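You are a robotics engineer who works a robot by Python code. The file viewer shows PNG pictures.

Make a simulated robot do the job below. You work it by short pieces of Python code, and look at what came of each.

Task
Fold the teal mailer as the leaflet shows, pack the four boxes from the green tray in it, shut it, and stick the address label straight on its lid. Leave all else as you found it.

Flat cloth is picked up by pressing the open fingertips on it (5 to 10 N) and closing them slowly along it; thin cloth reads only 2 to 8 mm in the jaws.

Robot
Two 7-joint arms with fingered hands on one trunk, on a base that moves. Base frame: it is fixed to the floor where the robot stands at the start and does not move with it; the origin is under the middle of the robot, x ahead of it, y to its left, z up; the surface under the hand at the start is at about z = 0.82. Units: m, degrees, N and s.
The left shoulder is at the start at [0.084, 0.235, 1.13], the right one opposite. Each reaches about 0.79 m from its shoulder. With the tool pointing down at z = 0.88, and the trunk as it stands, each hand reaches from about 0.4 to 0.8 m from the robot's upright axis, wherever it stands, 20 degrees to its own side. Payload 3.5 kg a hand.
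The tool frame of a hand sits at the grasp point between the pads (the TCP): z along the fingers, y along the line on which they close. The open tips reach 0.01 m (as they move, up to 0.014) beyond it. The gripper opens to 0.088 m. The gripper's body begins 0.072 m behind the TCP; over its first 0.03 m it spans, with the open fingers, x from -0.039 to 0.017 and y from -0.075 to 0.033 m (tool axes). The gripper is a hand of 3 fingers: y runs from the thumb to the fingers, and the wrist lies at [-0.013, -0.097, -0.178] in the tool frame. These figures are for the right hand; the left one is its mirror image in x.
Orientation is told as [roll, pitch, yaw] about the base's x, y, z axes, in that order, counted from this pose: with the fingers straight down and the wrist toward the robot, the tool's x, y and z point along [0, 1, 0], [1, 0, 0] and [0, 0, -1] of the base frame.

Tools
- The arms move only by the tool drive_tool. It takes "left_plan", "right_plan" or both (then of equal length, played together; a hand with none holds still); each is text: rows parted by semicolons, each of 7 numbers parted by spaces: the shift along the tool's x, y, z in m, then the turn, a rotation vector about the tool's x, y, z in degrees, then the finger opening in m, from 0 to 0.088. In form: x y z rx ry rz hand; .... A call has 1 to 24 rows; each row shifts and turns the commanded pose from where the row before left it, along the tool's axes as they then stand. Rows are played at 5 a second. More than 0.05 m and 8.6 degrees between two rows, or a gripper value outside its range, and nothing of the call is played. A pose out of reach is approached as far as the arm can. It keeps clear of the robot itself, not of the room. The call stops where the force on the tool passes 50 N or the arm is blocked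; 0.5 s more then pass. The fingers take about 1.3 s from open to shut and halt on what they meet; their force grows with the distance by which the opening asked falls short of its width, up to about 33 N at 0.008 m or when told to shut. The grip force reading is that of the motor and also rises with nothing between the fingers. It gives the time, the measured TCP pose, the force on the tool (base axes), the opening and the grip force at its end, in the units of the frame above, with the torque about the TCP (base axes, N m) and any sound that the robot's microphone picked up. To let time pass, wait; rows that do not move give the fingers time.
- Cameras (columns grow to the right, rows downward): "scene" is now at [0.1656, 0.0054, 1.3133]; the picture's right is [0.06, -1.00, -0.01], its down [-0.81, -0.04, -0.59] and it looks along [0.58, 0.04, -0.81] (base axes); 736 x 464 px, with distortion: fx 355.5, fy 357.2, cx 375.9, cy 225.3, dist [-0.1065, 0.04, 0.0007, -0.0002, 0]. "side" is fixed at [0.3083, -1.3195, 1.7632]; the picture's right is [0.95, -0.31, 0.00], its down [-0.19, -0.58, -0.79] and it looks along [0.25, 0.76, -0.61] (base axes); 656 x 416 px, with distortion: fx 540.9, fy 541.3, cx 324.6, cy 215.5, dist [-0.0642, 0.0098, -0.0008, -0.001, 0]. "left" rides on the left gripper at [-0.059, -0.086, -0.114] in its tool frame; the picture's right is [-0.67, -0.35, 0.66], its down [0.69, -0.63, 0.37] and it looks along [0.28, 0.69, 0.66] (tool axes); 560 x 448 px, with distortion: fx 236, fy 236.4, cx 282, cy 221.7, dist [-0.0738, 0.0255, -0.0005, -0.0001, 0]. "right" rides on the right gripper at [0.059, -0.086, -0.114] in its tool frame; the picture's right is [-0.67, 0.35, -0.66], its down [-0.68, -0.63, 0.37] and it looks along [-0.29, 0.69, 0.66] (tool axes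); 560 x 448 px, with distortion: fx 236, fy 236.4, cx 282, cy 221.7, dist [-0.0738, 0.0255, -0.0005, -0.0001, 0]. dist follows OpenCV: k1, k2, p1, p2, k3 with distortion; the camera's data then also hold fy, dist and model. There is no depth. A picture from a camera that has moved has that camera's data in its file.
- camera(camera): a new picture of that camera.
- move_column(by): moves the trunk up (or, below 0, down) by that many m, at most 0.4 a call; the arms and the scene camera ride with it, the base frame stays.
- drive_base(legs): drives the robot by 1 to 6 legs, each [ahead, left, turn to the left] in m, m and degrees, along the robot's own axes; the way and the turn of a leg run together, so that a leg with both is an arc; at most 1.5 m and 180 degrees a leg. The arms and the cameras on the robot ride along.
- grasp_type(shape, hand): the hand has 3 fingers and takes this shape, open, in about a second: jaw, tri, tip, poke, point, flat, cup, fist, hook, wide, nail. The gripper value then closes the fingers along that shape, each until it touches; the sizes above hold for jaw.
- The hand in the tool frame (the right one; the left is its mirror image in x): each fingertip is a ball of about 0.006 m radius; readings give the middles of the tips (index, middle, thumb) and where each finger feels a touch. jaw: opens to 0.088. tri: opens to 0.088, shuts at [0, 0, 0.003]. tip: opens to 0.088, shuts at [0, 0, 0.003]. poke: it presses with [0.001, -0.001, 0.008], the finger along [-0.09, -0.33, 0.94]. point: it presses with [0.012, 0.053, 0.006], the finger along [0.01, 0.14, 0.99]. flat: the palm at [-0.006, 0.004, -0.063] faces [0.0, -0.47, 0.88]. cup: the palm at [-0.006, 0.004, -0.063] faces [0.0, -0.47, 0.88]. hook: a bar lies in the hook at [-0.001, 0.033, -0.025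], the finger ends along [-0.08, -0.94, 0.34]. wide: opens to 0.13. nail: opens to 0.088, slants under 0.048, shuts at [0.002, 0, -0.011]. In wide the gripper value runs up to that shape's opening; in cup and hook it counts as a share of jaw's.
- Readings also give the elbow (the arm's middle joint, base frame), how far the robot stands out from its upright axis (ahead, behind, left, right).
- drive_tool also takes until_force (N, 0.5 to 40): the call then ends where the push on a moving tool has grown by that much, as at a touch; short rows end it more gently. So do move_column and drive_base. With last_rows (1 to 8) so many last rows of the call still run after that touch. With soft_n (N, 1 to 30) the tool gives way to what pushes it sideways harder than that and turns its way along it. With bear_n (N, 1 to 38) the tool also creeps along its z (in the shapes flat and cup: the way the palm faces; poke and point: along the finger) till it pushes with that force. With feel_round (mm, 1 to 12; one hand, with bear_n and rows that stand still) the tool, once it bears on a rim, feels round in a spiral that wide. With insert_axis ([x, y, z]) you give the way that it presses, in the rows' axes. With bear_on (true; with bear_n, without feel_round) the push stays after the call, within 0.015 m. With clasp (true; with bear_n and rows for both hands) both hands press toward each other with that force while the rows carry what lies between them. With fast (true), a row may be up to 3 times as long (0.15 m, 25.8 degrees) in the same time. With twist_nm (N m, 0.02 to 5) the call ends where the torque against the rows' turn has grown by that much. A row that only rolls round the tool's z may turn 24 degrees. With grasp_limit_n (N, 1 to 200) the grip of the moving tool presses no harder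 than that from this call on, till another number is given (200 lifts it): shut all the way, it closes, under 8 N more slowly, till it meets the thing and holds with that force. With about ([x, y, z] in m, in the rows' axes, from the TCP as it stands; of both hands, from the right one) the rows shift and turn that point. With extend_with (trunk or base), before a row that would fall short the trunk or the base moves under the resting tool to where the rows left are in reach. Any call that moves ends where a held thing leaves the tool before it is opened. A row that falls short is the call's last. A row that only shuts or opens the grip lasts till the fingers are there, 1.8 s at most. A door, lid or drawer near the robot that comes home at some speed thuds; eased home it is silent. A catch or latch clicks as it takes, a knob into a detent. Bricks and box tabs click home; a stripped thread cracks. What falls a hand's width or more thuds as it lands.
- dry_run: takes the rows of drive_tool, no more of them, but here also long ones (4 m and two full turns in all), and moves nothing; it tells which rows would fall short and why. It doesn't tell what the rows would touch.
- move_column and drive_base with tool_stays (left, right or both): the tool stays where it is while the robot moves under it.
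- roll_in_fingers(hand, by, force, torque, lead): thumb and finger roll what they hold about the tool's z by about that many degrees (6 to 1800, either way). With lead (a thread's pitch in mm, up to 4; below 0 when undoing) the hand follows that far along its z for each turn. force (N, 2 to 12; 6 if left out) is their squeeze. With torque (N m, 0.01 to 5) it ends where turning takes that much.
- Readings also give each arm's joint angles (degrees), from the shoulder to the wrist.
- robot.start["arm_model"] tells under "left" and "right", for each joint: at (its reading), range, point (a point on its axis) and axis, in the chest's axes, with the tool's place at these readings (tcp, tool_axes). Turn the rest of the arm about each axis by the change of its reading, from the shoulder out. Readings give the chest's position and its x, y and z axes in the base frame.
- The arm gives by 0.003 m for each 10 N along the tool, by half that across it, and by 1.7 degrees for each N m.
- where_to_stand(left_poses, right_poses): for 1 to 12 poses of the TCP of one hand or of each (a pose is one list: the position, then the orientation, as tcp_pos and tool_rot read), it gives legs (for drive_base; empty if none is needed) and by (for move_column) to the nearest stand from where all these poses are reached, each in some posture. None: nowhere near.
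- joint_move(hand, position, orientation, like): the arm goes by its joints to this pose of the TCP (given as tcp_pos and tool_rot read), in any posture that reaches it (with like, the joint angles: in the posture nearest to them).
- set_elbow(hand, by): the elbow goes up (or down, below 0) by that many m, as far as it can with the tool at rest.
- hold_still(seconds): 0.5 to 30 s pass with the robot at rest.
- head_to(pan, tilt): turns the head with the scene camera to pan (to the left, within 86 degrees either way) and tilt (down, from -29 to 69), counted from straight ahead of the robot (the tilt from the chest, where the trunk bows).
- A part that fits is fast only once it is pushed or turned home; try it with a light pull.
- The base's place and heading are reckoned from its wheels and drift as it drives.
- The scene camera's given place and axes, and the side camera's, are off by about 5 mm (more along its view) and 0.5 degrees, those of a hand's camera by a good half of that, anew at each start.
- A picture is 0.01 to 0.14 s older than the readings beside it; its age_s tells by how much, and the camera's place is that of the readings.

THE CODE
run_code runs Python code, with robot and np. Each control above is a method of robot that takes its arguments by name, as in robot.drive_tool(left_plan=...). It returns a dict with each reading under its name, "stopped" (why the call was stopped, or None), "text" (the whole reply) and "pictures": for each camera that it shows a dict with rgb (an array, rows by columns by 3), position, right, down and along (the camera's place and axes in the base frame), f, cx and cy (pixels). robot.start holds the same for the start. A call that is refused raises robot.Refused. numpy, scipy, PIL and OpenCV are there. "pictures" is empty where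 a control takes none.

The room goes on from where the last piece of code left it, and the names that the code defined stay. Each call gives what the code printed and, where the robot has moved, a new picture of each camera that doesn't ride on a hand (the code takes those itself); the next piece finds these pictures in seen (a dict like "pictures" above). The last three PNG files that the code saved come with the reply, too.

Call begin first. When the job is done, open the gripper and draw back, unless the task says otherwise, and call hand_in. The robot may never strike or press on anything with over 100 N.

Request:
begin()

```text
The code runs in /workdir/runs/start0.
time: 0.0
left_tcp_pos: [0.5305, 0.2336, 1.1163]
left_tool_rot: [0.0, 0.1, 0.1]
left_ft_force: [0.3, 0.4, -0.6]
left_wrist_torque: [0.02, 0.0, 0.0]
left_finger_gap: 0.0878
left_finger_force: 0.0
left_shape: jaw
left_fingertips: [[-0.0052, 0.0489, 0.0013], [0.0088, 0.0498, 0.0033], [-0.0002, -0.0496, 0.0009]]
left_joint angles: [86.6, 73.2, -42.1, 110.0, 111.6, -112.8, 91.0]
left_elbow: [0.2801, 0.4586, 1.1784]
right_tcp_pos: [0.5255, -0.1383, 1.1073]
right_tool_rot: [0.0, 0.1, 0.1]
right_ft_force: [-0.3, -0.7, -0.5]
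right_wrist_torque: [0.02, 0.01, 0.0]
right_finger_gap: 0.0875
right_finger_force: 0.0
right_shape: jaw
right_fingertips: [[0.0038, 0.0493, 0.0021], [-0.0092, 0.0509, 0.0033], [-0.0005, -0.051, 0.001]]
right_joint angles: [123.4, 68.3, -88.4, 110.8, -122.1, 88.0, -133.9]
right_elbow: [0.2877, -0.4051, 1.2831]
trunk travel left (down, up): [-0.2, 0.255]
robot x, y, heading: [-0.001, -0.0026, -0.0]
stands out: [0.595, 0.244, 0.532, 0.471]
chest position: [0.0247, 0.0008, 1.1216]
chest axes: [[0.9847, -0.0001, -0.1744], [0.0, 1.0, -0.0003], [0.1744, 0.0003, 0.9847]]
head pan, tilt: [3.4, 44.1]
at 0 s; pictures: scene, side
```

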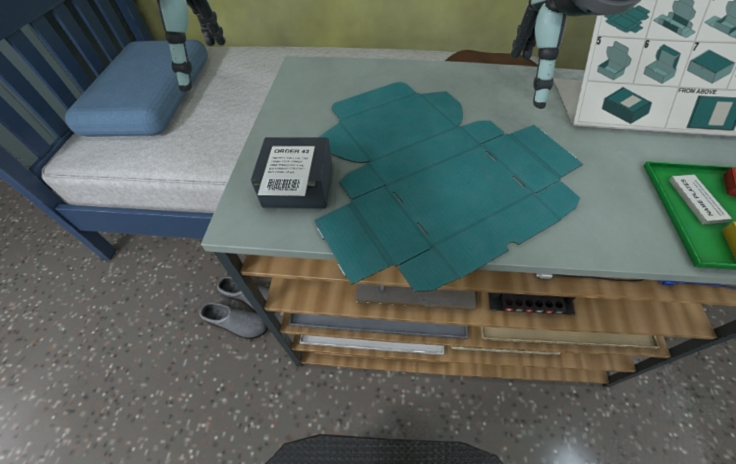

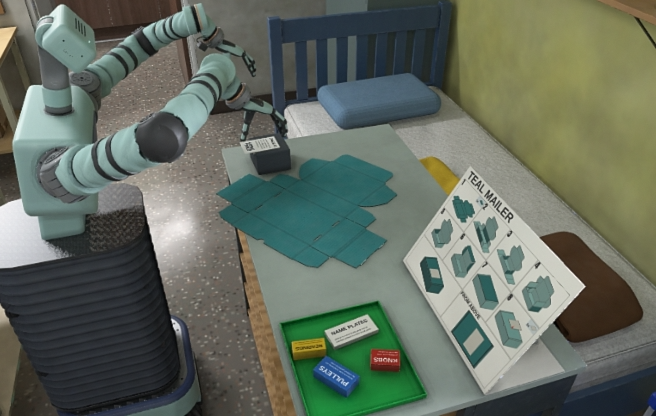

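```python
import cv2, json, time
from PIL import Image
def save(p, name, scale=1, crop=None):
    im = p['rgb'] if isinstance(p, dict) else p
    if crop is not None:
        x0,y0,x1,y1 = crop
        im = im[y0:y1, x0:x1]
    if scale!=1:
        im = cv2.resize(np.ascontiguousarray(im), None, fx=scale, fy=scale, interpolation=cv2.INTER_CUBIC)
    Image.fromarray(im).save(name)
print(robot.start.keys())
print({k:v for k,v in robot.start['pictures']['scene'].items() if k!='rgb'})
print(robot.start['arm_model'])
s0 = robot.start['pictures']['scene']
save(s0,'s0.png',2)
r = robot.head_to(pan=-35, tilt=25)
print(r['text'])
r = robot.camera(camera='scene')
p = r['pictures']['scene']
save(p,'s1.png',2)
r = robot.camera(camera='right')
save(r['pictures']['right'],'r0.png',2)
```

```text
dict_keys(['stopped', 'text', 'time', 'left_tcp_pos', 'left_tool_rot', 'left_ft_force', 'left_wrist_torque', 'left_finger_gap', 'left_finger_force', 'left_shape', 'left_fingertips', 'left_joint angles', 'left_elbow', 'right_tcp_pos', 'right_tool_rot', 'right_ft_force', 'right_wrist_torque', 'right_finger_gap', 'right_finger_force', 'right_shape', 'right_fingertips', 'right_joint angles', 'right_elbow', 'trunk travel left (down, up)', 'robot x, y, heading', 'stands out', 'chest position', 'chest axes', 'head pan, tilt', 'pictures', 'arm_model'])
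{'position': array([0.1656, 0.0054, 1.3133]), 'right': array([ 0.0576, -0.9983, -0.0099]), 'down': array([-0.8091, -0.0409, -0.5863]), 'along': array([ 0.5849,  0.0418, -0.81  ]), 'f': 355.5, 'cx': 375.9, 'cy': 225.3, 'fy': 357.2, 'dist': array([-0.1065,  0.04  ,  0.0007, -0.0002,  0.    ]), 'model': 'radial', 'age_s': 0.045}
{'left': {'at': [86.58, 73.16, -42.13, 110.03, 111.59, -112.83, 90.98], 'range': [[-66.0, 170.0], [-23.0, 147.0], [-147.0, 147.0], [2.0, 144.0], [-164.0, 164.0], [-164.0, 164.0], [-172.0, 172.0]], 'point': [[0.0358, 0.1726, 0.0008], [0.0556, 0.2345, 0.0187], [0.106, 0.3069, 0.0382], [0.2408, 0.4595, 0.0999], [0.2957, 0.4017, 0.1533], [0.3677, 0.2446, 0.2425], [0.408, 0.2447, 0.2051]], 'axis': [[0.0011, -0.9552, -0.2958], [0.0563, -0.2953, 0.9537], [-0.5578, -0.8016, -0.2153], [0.5764, -0.1875, -0.7954], [-0.3701, 0.8079, -0.4586], [-0.9554, 0.014, -0.2949], [-0.7334, -0.0005, 0.6798]], 'slides': [False, False, False, False, False, False, False], 'tcp': [0.4945, 0.232, 0.0845], 'tool_axes': [[-0.0009, 1.0, -0.0002], [0.9843, 0.0009, 0.1766], [0.1766, 0.0, -0.9843]]}, 'right': {'at': [123.39, 68.3, -88.38, 110.84, -122.1, 88.02, -133.88], 'range': [[-66.0, 170.0], [-23.0, 147.0], [-147.0, 147.0], [2.0, 144.0], [-164.0, 164.0], [-164.0, 164.0], [-172.0, 172.0]], 'point': [[0.0358, -0.1734, 0.0006], [0.0524, -0.2317, 0.0302], [0.0995, -0.2896, 0.0809], [0.2279, -0.4037, 0.2065], [0.2856, -0.33, 0.2272], [0.3645, -0.1524, 0.2335], [0.4049, -0.1524, 0.1962]], 'axis': [[-0.001, -0.9554, 0.2952], [0.5532, -0.2464, -0.7957], [0.5222, -0.6417, 0.5618], [-0.5714, 0.2258, 0.789], [0.4059, 0.9133, 0.0326], [-0.0573, 0.6015, -0.7968], [0.7332, 0.0007, -0.68]], 'slides': [False, False, False, False, False, False, False], 'tcp': [0.4913, -0.1396, 0.0756], 'tool_axes':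 [[0.0006, 1.0, 0.0016], [0.9843, -0.0008, 0.1764], [0.1764, 0.0015, -0.9843]]}}
time: 1.4
left_tcp_pos: [0.5308, 0.234, 1.1166]
left_tool_rot: [-0.1, 0.1, 0.1]
left_ft_force: [-0.4, 1.1, -0.8]
left_wrist_torque: [0.02, 0.03, 0.03]
left_finger_gap: 0.0878
left_finger_force: 0.2
left_shape: jaw
left_fingertips: [[-0.0052, 0.0489, 0.0013], [0.0088, 0.0498, 0.0033], [-0.0002, -0.0496, 0.0009]]
left_joint angles: [86.6, 73.2, -42.1, 109.9, 111.7, -112.9, 90.9]
left_elbow: [0.2801, 0.4586, 1.1784]
right_tcp_pos: [0.5259, -0.1383, 1.1074]
right_tool_rot: [0.0, 0.1, 0.0]
right_ft_force: [0.7, 0.1, 0.6]
right_wrist_torque: [-0.01, 0.01, 0.0]
right_finger_gap: 0.0875
right_finger_force: 0.0
right_shape: jaw
right_fingertips: [[0.0038, 0.0493, 0.0021], [-0.0092, 0.0509, 0.0033], [-0.0005, -0.051, 0.001]]
right_joint angles: [123.4, 68.2, -88.4, 110.7, -122.0, 88.0, -134.0]
right_elbow: [0.2877, -0.4051, 1.2831]
trunk travel left (down, up): [-0.2, 0.255]
robot x, y, heading: [-0.001, -0.0026, -0.0]
stands out: [0.596, 0.244, 0.532, 0.471]
chest position: [0.0247, 0.0008, 1.1216]
chest axes: [[0.9847, -0.0001, -0.1744], [0.0, 1.0, -0.0003], [0.1744, 0.0003, 0.9847]]
head pan, tilt: [-35.0, 24.9]
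at 1 s; pictures: scene, side, s0.png, s1.png, r0.png
```

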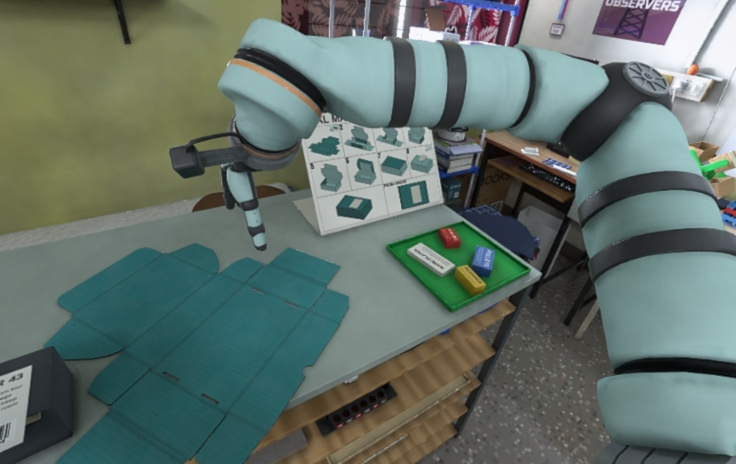

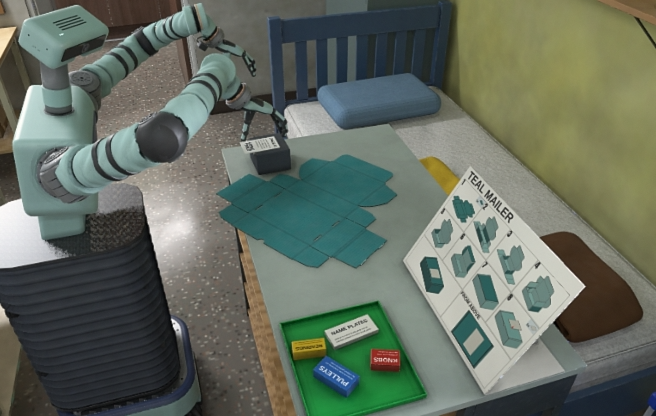

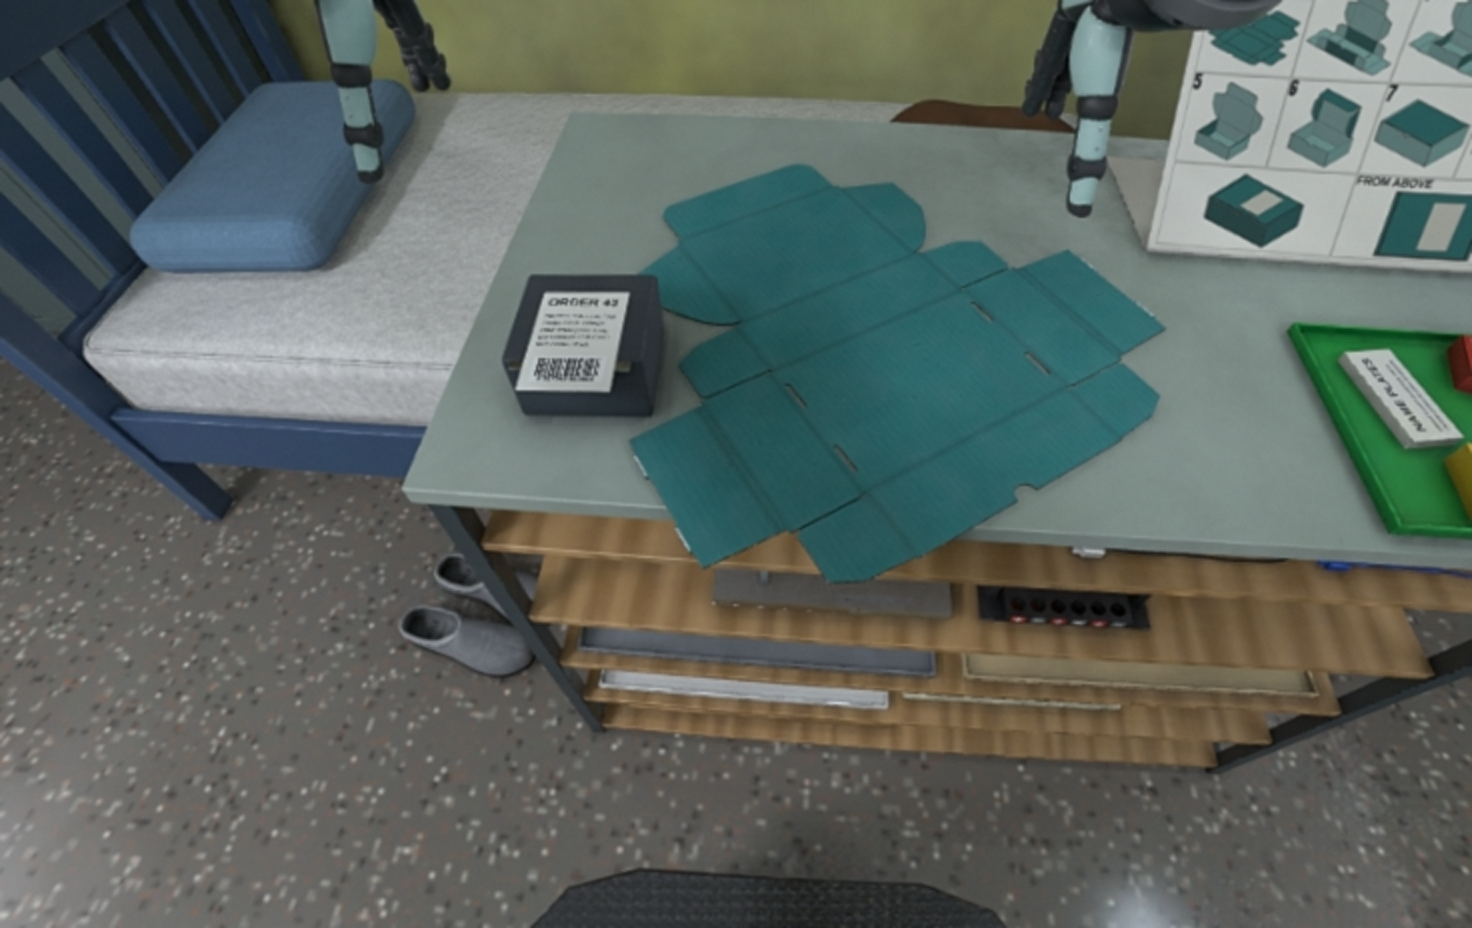

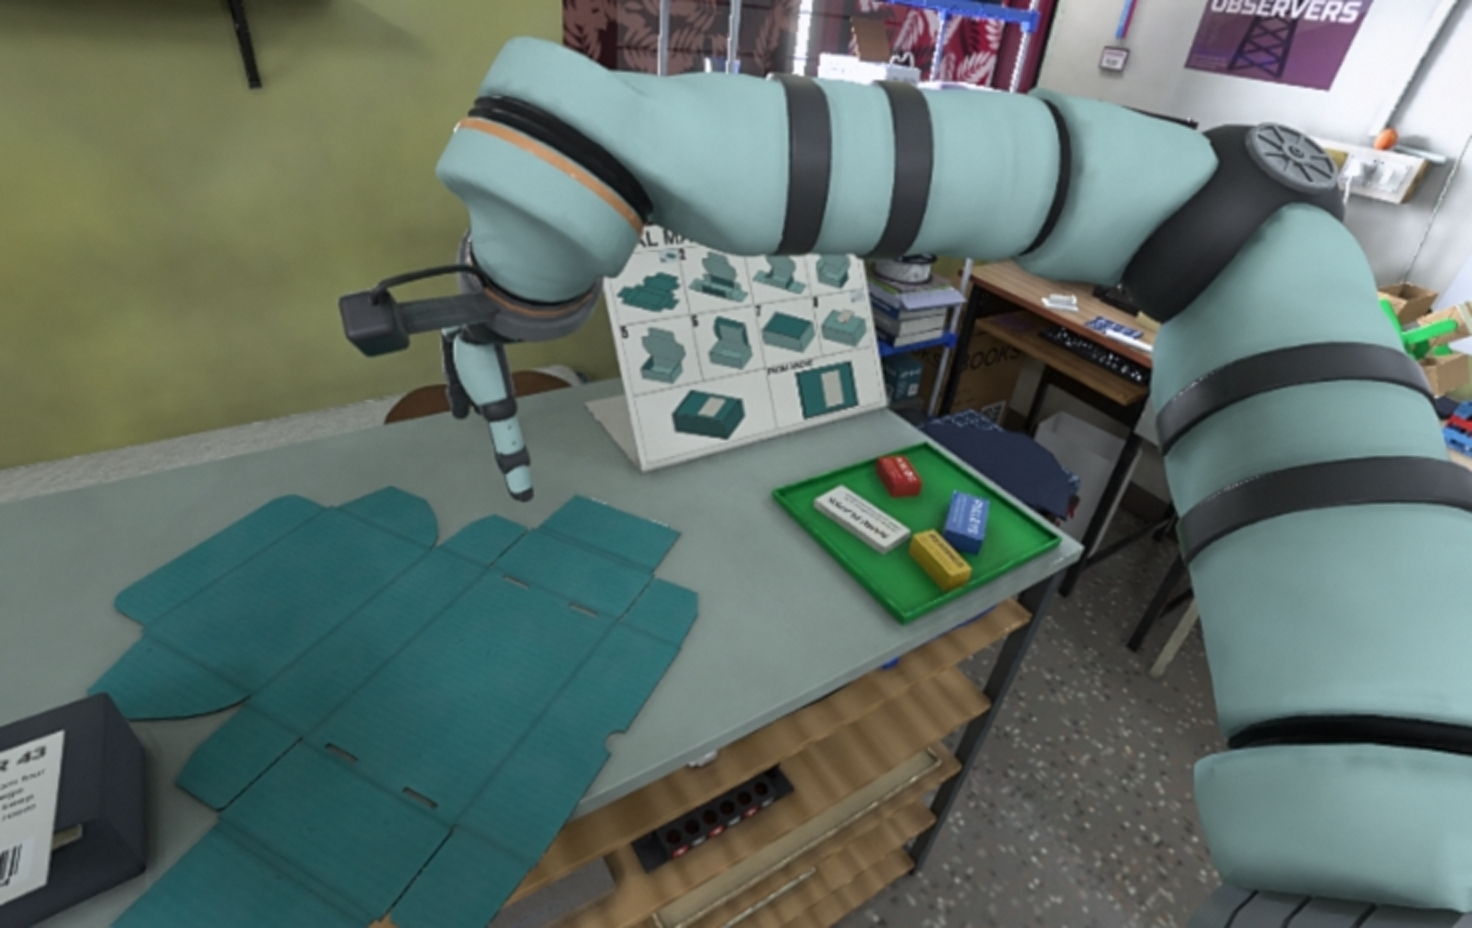

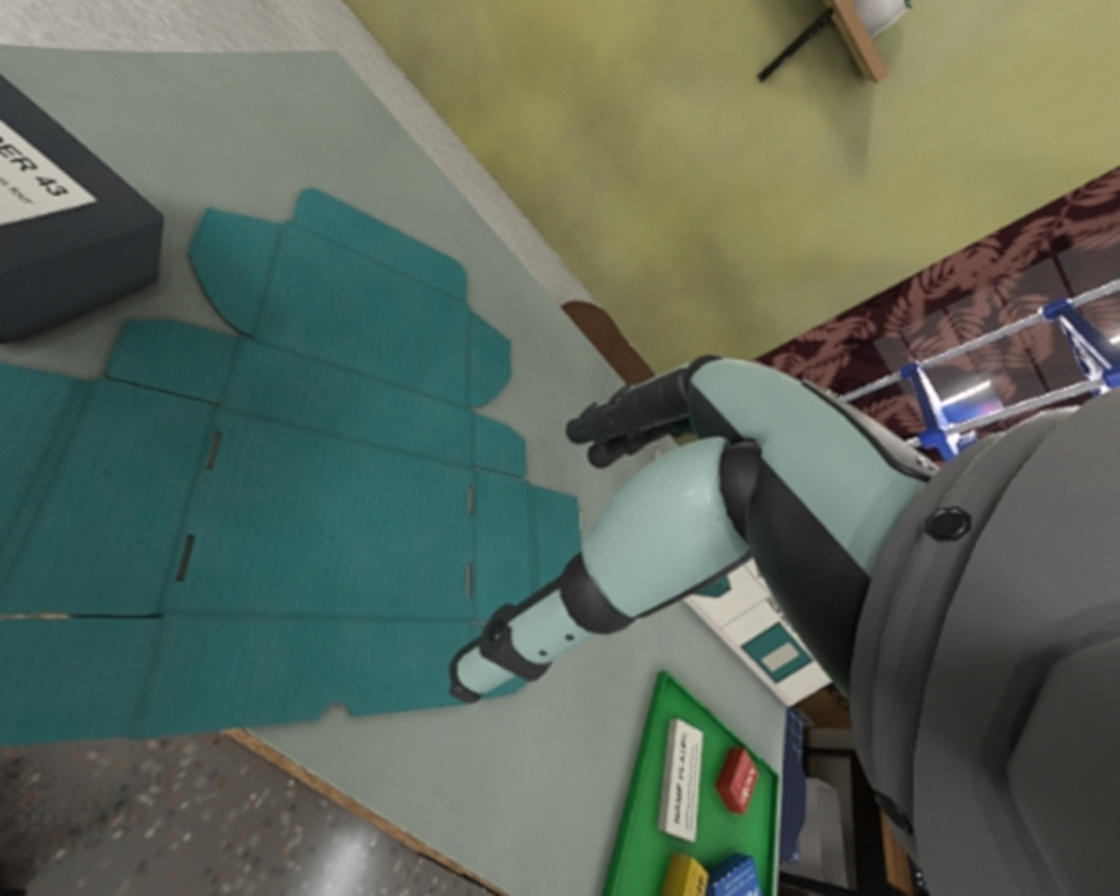

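```python
from scipy.spatial.transform import Rotation as Rot, Slerp
np.set_printoptions(precision=4, suppress=True, linewidth=160)
R0 = np.array([[0,1,0],[1,0,0],[0,0,-1.]]).T
def rpy2R(rpy): return Rot.from_euler('xyz', rpy, degrees=True).as_matrix() @ R0
def R2rpy(R): return Rot.from_matrix(R @ R0.T).as_euler('xyz', degrees=True)
def Kd(p):
    K = np.array([[p['f'],0,p['cx']],[0,p.get('fy',p['f']),p['cy']],[0,0,1.]])
    return K, np.array(p.get('dist',[0]*5),float)
def camR(p):
    M = np.array([p['right'],p['down'],p['along']],float).T
    U,S,Vt = np.linalg.svd(M); return U@Vt
def ray(p,uv):
    K,d = Kd(p)
    uv = np.array(uv,float).reshape(-1,1,2)
    n = cv2.undistortPointsIter(uv,K,d,None,None,(cv2.TERM_CRITERIA_COUNT|cv2.TERM_CRITERIA_EPS,50,1e-9)).reshape(-1,2)
    v = np.c_[n,np.ones(len(n))] @ camR(p).T
    return v/np.linalg.norm(v,axis=1,keepdims=True)
def onz(p,uv,z):
    v = ray(p,uv); c = np.array(p['position'],float)
    t = (z-c[2])/v[:,2]
    o = c+v*t[:,None]
    return o[0] if np.ndim(uv)==1 else o
def proj(p,X):
    K,d = Kd(p); X=np.array(X,float); one = X.ndim==1; X=X.reshape(-1,3)
    Xc = (X-np.array(p['position'])) @ camR(p)
    uv,_ = cv2.projectPoints(Xc.reshape(-1,1,3),np.zeros(3),np.zeros(3),K,d)
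    uv = uv.reshape(-1,2)
    return uv[0] if one else uv
def tri(obs):
    A=np.zeros((3,3)); b=np.zeros(3)
    for p,uv in obs:
        v=ray(p,uv)[0]; P=np.eye(3)-np.outer(v,v); A+=P; b+=P@np.array(p['position'])
    X=np.linalg.solve(A,b)
    return X,[np.round(proj(p,X)-np.array(uv),1) for p,uv in obs]
def ortho(p,x0,x1,y0,y1,z,res=0.001,grid=0.05,name=None):
    # top view: up = +x, left = +y
    xs=np.arange(x1,x0,-res); ys=np.arange(y1,y0,-res)
    X,Y=np.meshgrid(xs,ys,indexing='ij')
    P=np.c_[X.ravel(),Y.ravel(),np.full(X.size,z)]
    Xc=(P-np.array(p['position']))@camR(p)
    K,d=Kd(p); zz=np.maximum(Xc[:,2],1e-3); a=Xc[:,0]/zz; b=Xc[:,1]/zz; r2=a*a+b*b
    f=1+d[0]*r2+d[1]*r2*r2+d[4]*r2**3
    u=K[0,0]*(a*f+2*d[2]*a*b+d[3]*(r2+2*a*a))+K[0,2]; v=K[1,1]*(b*f+d[2]*(r2+2*b*b)+2*d[3]*a*b)+K[1,2]
    u[Xc[:,2]<0.01]=-10
    im=cv2.remap(p['rgb'],u.reshape(X.shape).astype(np.float32),v.reshape(X.shape).astype(np.float32),cv2.INTER_CUBIC)
    if grid:
        for x in np.arange(np.ceil(x0/grid)*grid,x1,grid):
            r=int(round((x1-x)/res)); cv2.putText(im,'%.2f'%x,(2,r-2),0,0.4,(255,255,0),1)
            for y in np.arange(np.ceil(y0/grid)*grid,y1,grid):
                c=int(round((y1-y)/res)); cv2.drawMarker(im,(c,r),(255,255,0),cv2.MARKER_CROSS,7,1)
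        for y in np.arange(np.ceil(y0/grid)*grid,y1,grid):
            c=int(round((y1-y)/res)); cv2.putText(im,'%.2f'%y,(c-14,12),0,0.4,(255,255,0),1)
    if name: Image.fromarray(im).save(name)
    return im
sd0 = robot.start['pictures']['side']
_=ortho(s0,0.25,1.05,-0.8,0.45,0.82,name='o0.png')
_=ortho(sd0,0.25,1.05,-0.8,0.45,0.82,name='o1.png')
```

```text
at 1 s; pictures: o0.png, o1.png
```

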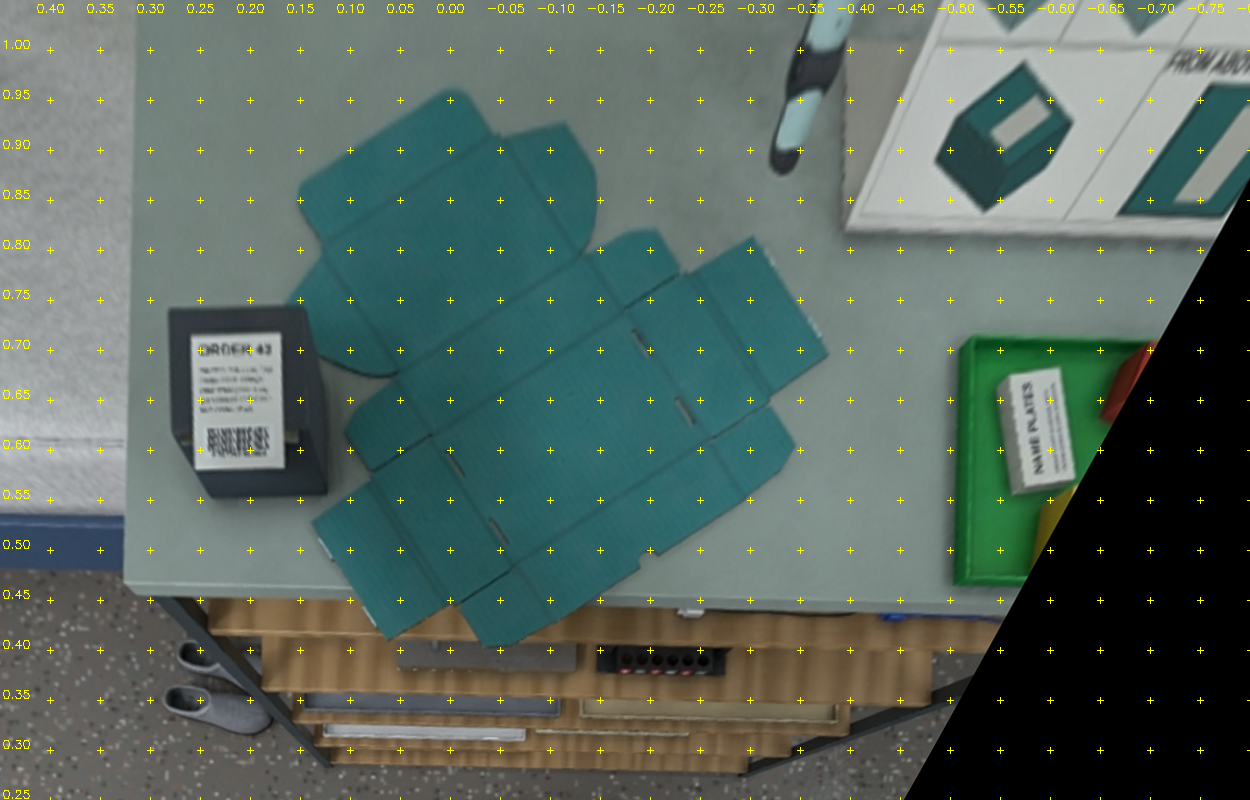

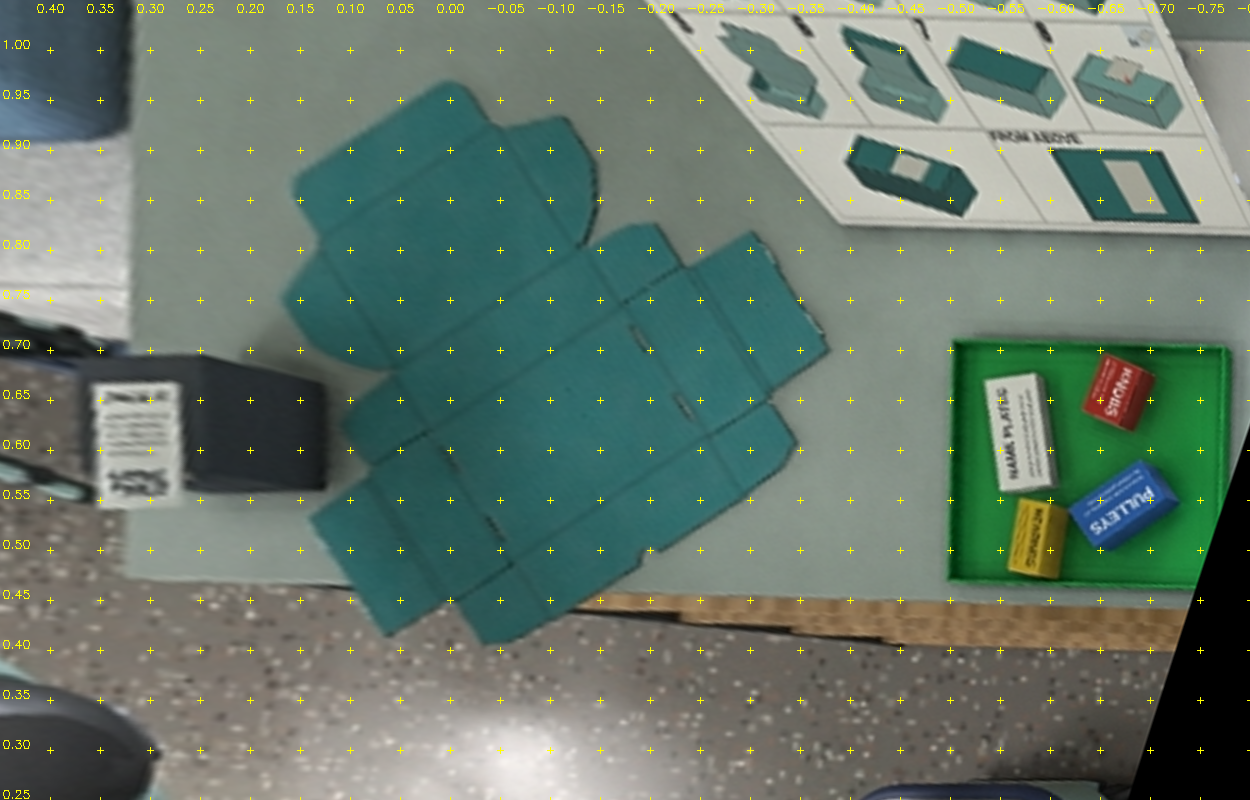

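```python
S = {'r': r}
def upd(r):
    if 'left_tcp_pos' in r: S['r']=r
    return r
def pose(h,r=None):
    r = r or S['r']
    return np.array(r[h+'_tcp_pos'],float), rpy2R(r[h+'_tool_rot'])
GAP={'left':0.088,'right':0.088}
def brief(r,hands=('left','right')):
    out='t=%.1f stopped=%s'%(r['time'],r['stopped'])
    for h in hands:
        out+='\n %s p=%s rot=%s F=%s T=%s gap=%.4f gf=%.1f'%(h[0].upper(),r[h+'_tcp_pos'],r[h+'_tool_rot'],r[h+'_ft_force'],r[h+'_wrist_torque'],r[h+'_finger_gap'],r[h+'_finger_force'])
    known=('time','_tcp_pos','_tool_rot','_ft_force','_wrist_torque','_finger_gap','_finger_force','_shape','_fingertips','_joint angles','_elbow','trunk travel','robot x','stands out','chest ','head pan')
    for l in r['text'].split('\n'):
        k=l.split(':')[0]
        if l.strip() and not any(x in k for x in known): out+='\n  >> '+l
    print(out)
def interp(p0,Ra,p1,Rb,n):
    sl=Slerp([0,1],Rot.from_matrix([Ra,Rb]))
    return [(p0+(p1-p0)*t, sl(t).as_matrix()) for t in np.arange(1,n+1)/n]
def nsteps(p0,Ra,p1,Rb,step=0.04,ang=8.0):
    a=np.degrees(Rot.from_matrix(Ra.T@Rb).magnitude())
    return max(1,int(np.ceil(np.linalg.norm(p1-p0)/step-1e-6)),int(np.ceil(a/ang-1e-6)))
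def rows_from(p,R,seq):
    rows=[]
    for (q,Q,g) in seq:
        d=R.T@(q-p); rv=Rot.from_matrix(R.T@Q).as_rotvec(degrees=True)
        rows.append('%.5f %.5f %.5f %.3f %.3f %.3f %.4f'%(*d,*rv,g)); p,R=q,Q
    return rows
def dry(h,p1,Rb,g=None):
    p,R=pose(h); n=min(24,nsteps(p,R,np.array(p1),Rb))
    seq=[(q,Q,GAP[h]) for q,Q in interp(p,R,np.array(p1,float),Rb,n)]
    return robot.dry_run(**{h+'_plan':';'.join(rows_from(p,R,seq))})['text']
CAM={'right':(np.array([0.059,-0.086,-0.114]),np.array([[-0.67,0.35,-0.66],[-0.68,-0.63,0.37],[-0.29,0.69,0.66]]).T),
     'left':(np.array([-0.059,-0.086,-0.114]),np.array([[-0.67,-0.35,0.66],[0.69,-0.63,0.37],[0.28,0.69,0.66]]).T)}
def cam(c):
    r=robot.camera(camera=c); upd(r); return r['pictures'][c]
# leaflet corners
for a,b in [((642/2,470/2),(404,261)),((887/2,405/2),(486,394))]:
    print(tri([(p,a),(sd0,b)]))
print(onz(sd0,(404,261),0.82),onz(sd0,(486,394),0.82))
# top corners: in plane y const
for uv,y in [((471,166),-0.39),((585,287),-0.83)]:
    v=ray(sd0,uv)[0]; c=sd0['position']; print(c+v*(y-c[1])/v[1])
print(robot.camera(camera='left').keys())
```

```text
(array([ 0.824 , -0.4004,  0.8231]), [array([-0.6, -0.9]), array([-0.6,  0.9])])
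(array([ 0.812 , -0.8185,  0.8246]), [array([-0.8, -1. ]), array([-1.2,  1.5])])
[ 0.8287 -0.3946  0.82  ] [ 0.8187 -0.8138  0.82  ]
[ 0.9817 -0.39    1.0772]
[ 0.9501 -0.83    1.0973]
dict_keys(['stopped', 'text', 'taken', 'pictures'])
at 1 s; pictures: none, as the robot has not moved
```

```python
def fakecam(h,p,R):
    c,M=CAM[h]; Mb=R@M
    return dict(position=p+R@c,right=Mb[:,0],down=Mb[:,1],along=Mb[:,2],f=236,fy=236.4,cx=282,cy=221.7,dist=np.array([-0.0738,0.0255,-0.0005,-0.0001,0]))
LF=np.array([[0.82,-0.395,0.82],[0.812,-0.815,0.82],[0.96,-0.82,1.085],[0.97,-0.395,1.085]])
for pos,rpy in [((0.66,-0.58,1.0),(0,-20,-20)),((0.62,-0.66,1.0),(0,-25,-20)),((0.64,-0.70,1.0),(0,-20,-10)),((0.62,-0.70,1.0),(20,-20,-20)),((0.62,-0.70,1.0),(-20,-20,-20))]:
    fc=fakecam('right',np.array(pos),rpy2R(rpy))
    print(pos,rpy,fc['position'],np.round(proj(fc,LF)).tolist())
print(dry('right',(0.64,-0.70,1.0),rpy2R((0,-20,-10))))
```

```text
(0.66, -0.58, 1.0) (0, -20, -20) [ 0.5676 -0.4836  1.0777] [[9.0, 155.0], [281.0, 292.0], [368.0, 169.0], [180.0, -79.0]]
(0.62, -0.66, 1.0) (0, -25, -20) [ 0.5217 -0.5614  1.067 ] [[-135.0, 75.0], [241.0, 271.0], [328.0, 145.0], [97.0, -162.0]]
(0.64, -0.7, 1.0) (0, -20, -10) [ 0.5323 -0.6211  1.0777] [[-63.0, 66.0], [246.0, 277.0], [354.0, 149.0], [139.0, -139.0]]
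(0.62, -0.7, 1.0) (20, -20, -20) [ 0.5088 -0.642   1.0902] [[-11.0, 181.0], [275.0, 276.0], [336.0, 125.0], [78.0, -34.0]]
(0.62, -0.7, 1.0) (-20, -20, -20) [ 0.5484 -0.5735  1.0523] [[-6457.0, -4855.0], [198.0, 219.0], [327.0, 112.0], [-688.0, -4779.0]]
Traceback (most recent call last):
  File "code4", line 9, in <module>
    print(dry('right',(0.64,-0.70,1.0),rpy2R((0,-20,-10))))
          ~~~^^^^^^^^^^^^^^^^^^^^^^^^^^^^^^^^^^^^^^^^^^^^^
  File "code3", line 32, in dry
    p,R=pose(h); n=min(24,nsteps(p,R,np.array(p1),Rb))
        ~~~~^^^
  File "code3", line 8, in pose
    return np.array(r[h+'_tcp_pos'],float), rpy2R(r[h+'_tool_rot'])
                    ~^^^^^^^^^^^^^^
KeyError: 'right_tcp_pos'
at 1 s; pictures: none, as the robot has not moved
```

```python
upd(robot.hold_still(seconds=0.5))
from scipy.optimize import least_squares
def res(x):
    fc=fakecam('right',x[:3],rpy2R(x[3:]*100))
    uv=proj(fc,LF)
    return np.r_[(uv-np.array([[20,330],[280,330],[280,130],[20,130]])).ravel(), x[3:]*100*0.5]
sol=least_squares(res,np.r_[0.62,-0.66,1.0,0.2,-0.2,-0.3]); x=sol.x
print(x, np.round(proj(fakecam('right',x[:3],rpy2R(x[3:]*100)),LF)))
print(dry('right',x[:3],rpy2R(x[3:]*100)))
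```

```text
[ 0.7048 -0.8102  1.045   0.4837 -0.1145 -0.2117] [[ 20. 324.]
 [280. 331.]
 [283. 132.]
 [ 17. 134.]]
right hand would fall short: row 8, 9, 10, 11, 12, 13, 14, 15, 16, 17, 18 (row 8: joint 7 at its end (1 is at the shoulder); short by 0.006 m and 0.0 degrees; no clear posture reaches the last pose from here; it does with the base 0.212 m ahead and -0.212 to the left; with extend_with the robot looks for a place from which the rows are in reach)
right fingertips at the last pose, as now bent (base frame): [[0.748, -0.824, 1.058], [0.748, -0.833, 1.047], [0.657, -0.793, 1.035]]
at 2 s; pictures: scene, side
```

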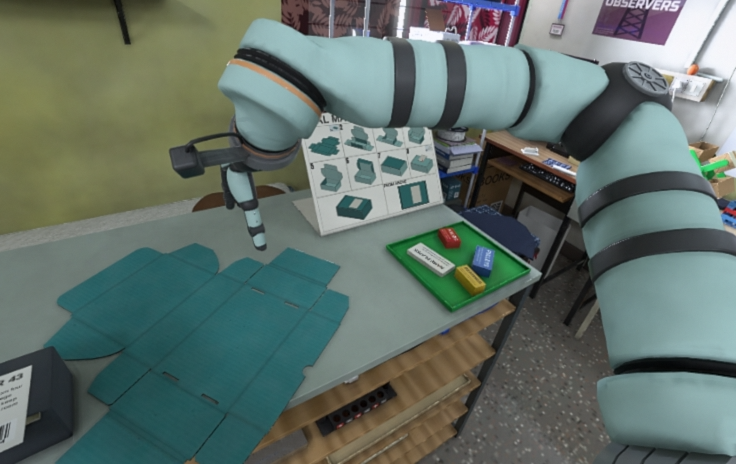

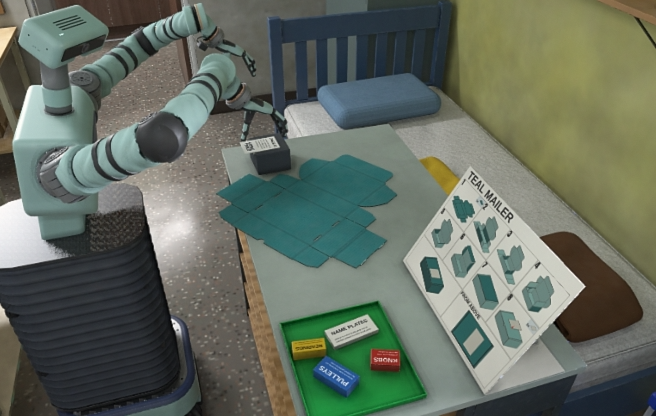

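```python
AM=robot.start['arm_model']
def chest(r=None):
    r=r or S['r']; A=np.array(r['chest axes'],float).T
    U,_,Vt=np.linalg.svd(A); return np.array(r['chest position'],float),U@Vt
MOD={}
for h in AM:
    m=AM[h]; ax=np.array(m['axis'],float); ax/=np.linalg.norm(ax,axis=1,keepdims=True)
    T=np.array(m['tool_axes'],float).T; U,_,Vt=np.linalg.svd(T)
    MOD[h]=dict(at=np.array(m['at']),rng=np.array(m['range']),pt=np.array(m['point']),ax=ax,tcp=np.array(m['tcp']),T=U@Vt)
def rodr(a,t):
    K=np.array([[0,-a[2],a[1]],[a[2],0,-a[0]],[-a[1],a[0],0]]); return np.eye(3)+np.sin(t)*K+(1-np.cos(t))*K@K
def fk(h,q,ch=None,full=False):
    m=MOD[h]; cp,cR=ch or chest()
    R=cR.copy(); t=cp.copy(); pts=[]; axs=[]
    for i in range(7):
        pts.append(R@m['pt'][i]+t); axs.append(R@m['ax'][i])
        Ri=rodr(m['ax'][i],np.radians(q[i]-m['at'][i]))
        t=t+R@(m['pt'][i]-Ri@m['pt'][i]); R=R@Ri
    P=R@m['tcp']+t; Q=R@m['T']
    return (P,Q,np.array(pts),np.array(axs)) if full else (P,Q)
def ik(h,p,R,q0,ch=None,it=80,margin=3):
    m=MOD[h]; q=np.array(q0,float); lo=m['rng'][:,0]+margin; hi=m['rng'][:,1]-margin; ch=ch or chest()
    for k in range(it):
        P,Q,pts,axs=fk(h,q,ch,True)
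        e=np.r_[p-P,0.3*Rot.from_matrix(R@Q.T).as_rotvec()]
        if np.linalg.norm(e)<2e-4: break
        J=np.r_[np.cross(axs,P-pts).T,0.3*axs.T]
        for _ in range(3):
            dq=J.T@np.linalg.solve(J@J.T+1e-4*np.eye(6),e)
            bl=((q<=lo+1e-6)&(dq<0))|((q>=hi-1e-6)&(dq>0))
            if not bl.any(): break
            J[:,bl]=0
        dq=np.degrees(dq); mx=np.abs(dq).max()
        if mx>20: dq*=20/mx
        q=np.clip(q+dq,lo,hi)
    return q,np.linalg.norm(e)
def iks(h,p,R,n=30,ch=None,seed=0):
    rg=np.random.default_rng(seed); m=MOD[h]; out=[]
    for k in range(n):
        q0=m['rng'][:,0]+rg.random(7)*(m['rng'][:,1]-m['rng'][:,0])
        q,e=ik(h,np.array(p,float),R,q0,ch)
        if e<5e-4:
            mg=np.minimum(q-m['rng'][:,0],m['rng'][:,1]-q).min()
            out.append((mg,q,fk(h,q,ch,True)[2][3]))
    out.sort(key=lambda a:-a[0]); return out
def Q(h): return np.array(S['r'][h+'_joint angles'],float)
for h in ('left','right'):
    P,Qm,pts,axs=fk(h,Q(h),full=True); print(P,R2rpy(Qm)); print(pts)
for h,pp in (('right',(0.55,-0.2,0.9)),('left',(0.55,0.2,0.9))):
    for o in iks(h,pp,rpy2R((0,0,0)),20): print(h,round(o[0]),np.round(o[1]),o[2])
```

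```text
[0.5265 0.2335 1.1189] [-0.0155 -0.0708  0.0958]
[[0.0601 0.1734 1.1161]
 [0.0827 0.2353 1.1303]
 [0.1357 0.3077 1.1407]
 [0.2791 0.4604 1.178 ]
 [0.3426 0.4028 1.2211]
 [0.4294 0.2461 1.2967]
 [0.4625 0.2462 1.2528]]
[ 0.5219 -0.1384  1.1104] [ 0.0469 -0.0413  0.0171]
[[ 0.0601 -0.1726  1.116 ]
 [ 0.0816 -0.2309  1.1423]
 [ 0.1369 -0.2887  1.184 ]
 [ 0.2854 -0.4024  1.2854]
 [ 0.3459 -0.3288  1.2957]
 [ 0.4248 -0.1512  1.2881]
 [ 0.458  -0.1512  1.2443]]
right 34 [  41.   13.   -0.  110.   55. -130.   61.] [ 0.2556 -0.2787  0.88  ]
right 33 [  41.   11.    1.  110.   54. -131.   60.] [ 0.255  -0.2711  0.8784]
right 25 [ 115.   64. -120.  112. -139.   52. -101.] [ 0.3111 -0.402   1.2407]
right 16 [ 44.  -7.  16. 111. 122. 129. 126.] [ 0.2489 -0.1807  0.8785]
right 12 [  45.  -11.   20.  111.   30. -127.   33.] [ 0.2481 -0.1587  0.8842]
right 10 [  73.   66.  -65.  112. -154.   83. -134.] [ 0.2934 -0.4501  1.1029]
right 5 [  66.   63.  -55.  112. -159.   89. -141.] [ 0.2892 -0.4485  1.0715]
right 4 [ 131.   53. -143.  111.   60.  -35.  119.] [ 0.3174 -0.3409  1.2963]
right 3 [ 131.   52. -144.  111.   59.  -35.  120.] [ 0.3176 -0.3385  1.2977]
right 3 [  63.   61.  -51.  112. -161.   92. -144.] [ 0.2876 -0.4468  1.0597]
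left 33 [  41.   13.   -0.  111.   55. -130.   61.] [0.2555 0.279  0.8799]
left 33 [  41.   11.    1.  110.   54. -131.   60.] [0.2549 0.2717 0.8783]
left 25 [ 115.   64. -120.  112. -139.   52. -101.] [0.3113 0.4025 1.2408]
left 16 [ 44.  -7.  16. 111. 122. 129. 126.] [0.2486 0.1813 0.8783]
left 11 [  45.  -12.   20.  111.   30. -127.   33.] [0.2477 0.1585 0.8843]
left 10 [  74.   66.  -65.  112. -154.   83. -134.] [0.2937 0.4507 1.103 ]
left 5 [  66.   63.  -55.  112. -159.   89. -141.] [0.2895 0.4491 1.0717]
left 4 [ 131.   53. -143.  111.   60.  -35.  119.] [0.3176 0.3413 1.2964]
left 3 [ 131.   52. -144.  111.   59.  -35.  120.] [0.3178 0.3387 1.298 ]
left 3 [  64.   61.  -51.  112. -161.   92. -144.] [0.2879 0.4474 1.0602]
at 2 s; pictures: none, as the robot has not moved
```

```python
LC=LF.mean(0); LN=np.array([-0.87,0.0,0.49])
def res(q):
    P,Rm=fk('right',q); fc=fakecam('right',P,Rm)
    uv=proj(fc,LC)
    return np.r_[(uv-np.array([170,215]))*0.5,(fc['position']-(LC+0.27*LN))*500,(q-Q('right'))*0.05, max(0,0.98-P[2])*1000]
m=MOD['right']
for q0 in (Q('right'),np.array([41,13,0,110,55,-130,61.])):
    sol=least_squares(res,q0,bounds=(m['rng'][:,0]+8,m['rng'][:,1]-8)); P,Rm,pts,_=fk('right',sol.x,full=True)
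    fc=fakecam('right',P,Rm)
    print(np.round(sol.x),P,R2rpy(Rm),fc['position'],np.round(proj(fc,LF)).tolist(),pts[3])
```

```text
[  95.   53. -129.   10. -156.  -47. -164.] [ 0.7742 -0.5446  1.062 ] [-81.895   40.8548  68.9631] [ 0.6278 -0.5877  1.0863] [[307.0, 76.0], [-338.0, 23.0], [-43.0, 428.0], [339.0, 280.0]] [ 0.3462 -0.3828  1.1411]
[ 81.  45.  74.  10.   5. -57. 117.] [ 0.7537 -0.5554  0.979 ] [ 80.984   68.8657 -83.6227] [ 0.6554 -0.6067  1.0867] [[333.0, 313.0], [240.0, 3.0], [-437.0, -140.0], [100.0, 466.0]] [ 0.3337 -0.4012  1.1031]
at 2 s; pictures: none, as the robot has not moved
```

```python
r=upd(robot.drive_base(legs=[[0.06,-0.42,0]])); brief(r); print(r['robot x, y, heading'],r['stands out'])
def res(q):
    P,Rm=fk('right',q); fc=fakecam('right',P,Rm)
    uv=proj(fc,LF)
    return np.r_[(uv-np.array([[20,330],[280,330],[280,130],[20,130]])).ravel(),(q-Q('right'))*0.2, max(0,0.98-P[2])*1000]
for q0 in (Q('right'),np.array([41,13,0,110,55,-130,61.])):
    sol=least_squares(res,q0,bounds=(m['rng'][:,0]+8,m['rng'][:,1]-8)); P,Rm,pts,_=fk('right',sol.x,full=True)
    fc=fakecam('right',P,Rm)
    print(np.round(sol.x),P,R2rpy(Rm),fc['position'],np.round(proj(fc,LF)).tolist(),pts[3])
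    print(dry('right',P,Rm))
```

```text
t=5.0 stopped=None
 L p=[0.5906, -0.1876, 1.1163] rot=[0.0, 0.1, 0.7] F=[0.6, 0.5, -0.1] T=[-0.03, 0.0, -0.02] gap=0.0878 gf=0.0
 R p=[0.5898, -0.5587, 1.1069] rot=[0.0, 0.3, 0.5] F=[-0.9, -0.3, 1.0] T=[0.01, 0.01, 0.02] gap=0.0876 gf=0.1
[0.0604, -0.4259, 0.6] [0.595, 0.248, 0.53, 0.472]
[  89.   96.  -89.   97.  -90.   11. -120.] [ 0.6889 -0.7962  1.0497] [ 47.5772 -12.4395 -23.641 ] [ 0.5705 -0.7927  1.1488] [[18.0, 326.0], [283.0, 326.0], [284.0, 135.0], [16.0, 134.0]] [ 0.2507 -0.9371  1.2002]
every row is in reach
right fingertips at the last pose, as now bent (base frame): [[0.733, -0.811, 1.065], [0.733, -0.82, 1.054], [0.644, -0.776, 1.04]]
[ 110.   91. -126.   91.   69.   16.   84.] [ 0.695  -0.8119  1.0178] [ 51.5897 -15.4152 -22.1152] [ 0.5695 -0.8178  1.1078] [[13.0, 326.0], [282.0, 328.0], [281.0, 127.0], [24.0, 137.0]] [ 0.2738 -0.9213  1.2212]
every row is in reach
right fingertips at the last pose, as now bent (base frame): [[0.739, -0.825, 1.036], [0.74, -0.834, 1.025], [0.65, -0.793, 1.006]]
at 5 s; pictures: scene, side
```

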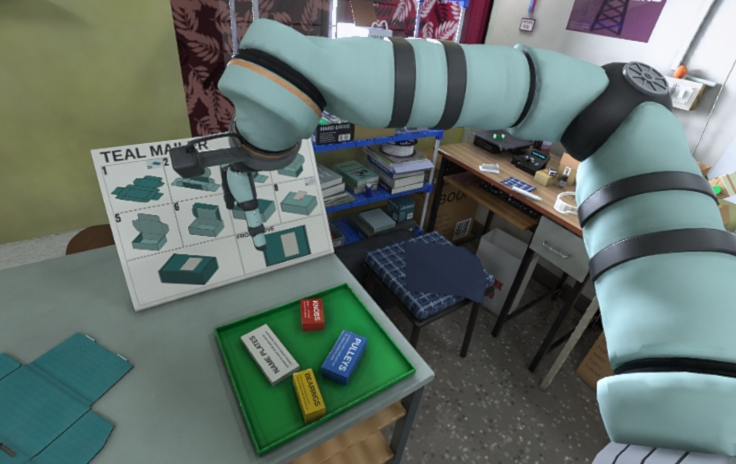

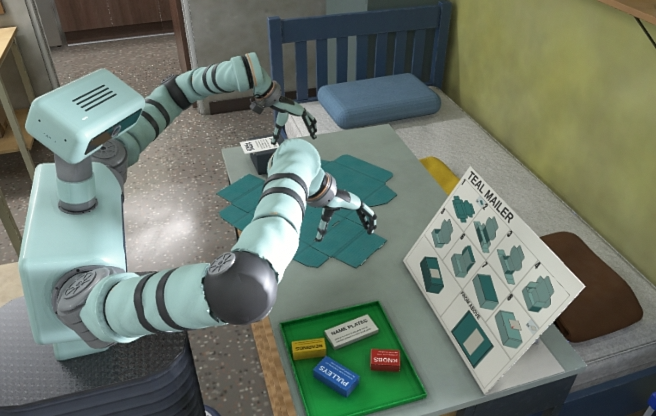

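```python
CMD={'left':None,'right':None}
def cur(h):
    return CMD[h] if CMD[h] is not None else pose(h)
def sync(h=None):
    for k in ([h] if h else ['left','right']): CMD[k]=None
def play(seqs,quiet=False,**kw):
    """seqs: {hand:[(p,R,gap),...]} absolute poses"""
    n=max(len(s) for s in seqs.values())
    seqs={h:list(s)+[s[-1]]*(n-len(s)) for h,s in seqs.items()}
    i=0
    while i<n:
        k=int(np.ceil((n-i)/np.ceil((n-i)/24)))
        args={}
        for h,s in seqs.items():
            p,R=cur(h); args[h+'_plan']=';'.join(rows_from(p,R,s[i:i+k]))
        r=upd(robot.drive_tool(**args,**kw))
        bad=r['stopped'] is not None or 'short' in r['text']
        for h,s in seqs.items():
            GAP[h]=s[i+k-1][2]
            CMD[h]=None if (bad or 'bear_n' in kw or 'soft_n' in kw) else (s[i+k-1][0],s[i+k-1][1])
        i+=k
        if bad: break
    if not quiet or bad: brief(r,list(seqs))
    return r
def asR(o,h):
    if o is None: return cur(h)[1]
    o=np.array(o,float); return rpy2R(o) if o.ndim==1 else o
def path(h,wps,step=0.04,ang=8.0):
    p,R=cur(h); g=GAP[h]; seq=[]
    for w in wps:
        q=np.array(w[0],float) if w[0] is not None else p
        Qm=R if (len(w)<2 or w[1] is None) else asR(w[1],h)
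        if len(w)>2 and w[2] is not None: g=w[2]
        seq+=[(a,b,g) for a,b in interp(p,R,q,Qm,nsteps(p,R,q,Qm,step,ang))]; p,R=q,Qm
    return seq
def go(h,p=None,o=None,g=None,step=0.04,ang=8.0,**kw):
    return play({h:path(h,[(p,o,g)],step,ang)},**kw)
r=go('right',(0.6889,-0.7962,1.0497),(47.6,-12.4,-23.6))
lf1=cam('right'); save(lf1,'a.png',4,(0,90,320,350))
robot.head_to(pan=-10,tilt=25); lf2=cam('scene'); save(lf2,'b.png',2)
```

```text
t=7.6 stopped=None
 R p=[0.6882, -0.797, 1.0529] rot=[47.9, -12.3, -23.7] F=[-0.4, 0.4, -0.1] T=[-0.05, 0.02, 0.0] gap=0.0876 gf=0.0
  >> right joints allow a turn about the tool's z of: [140.0, 0.0]
at 9 s; pictures: scene, side, a.png, b.png
```

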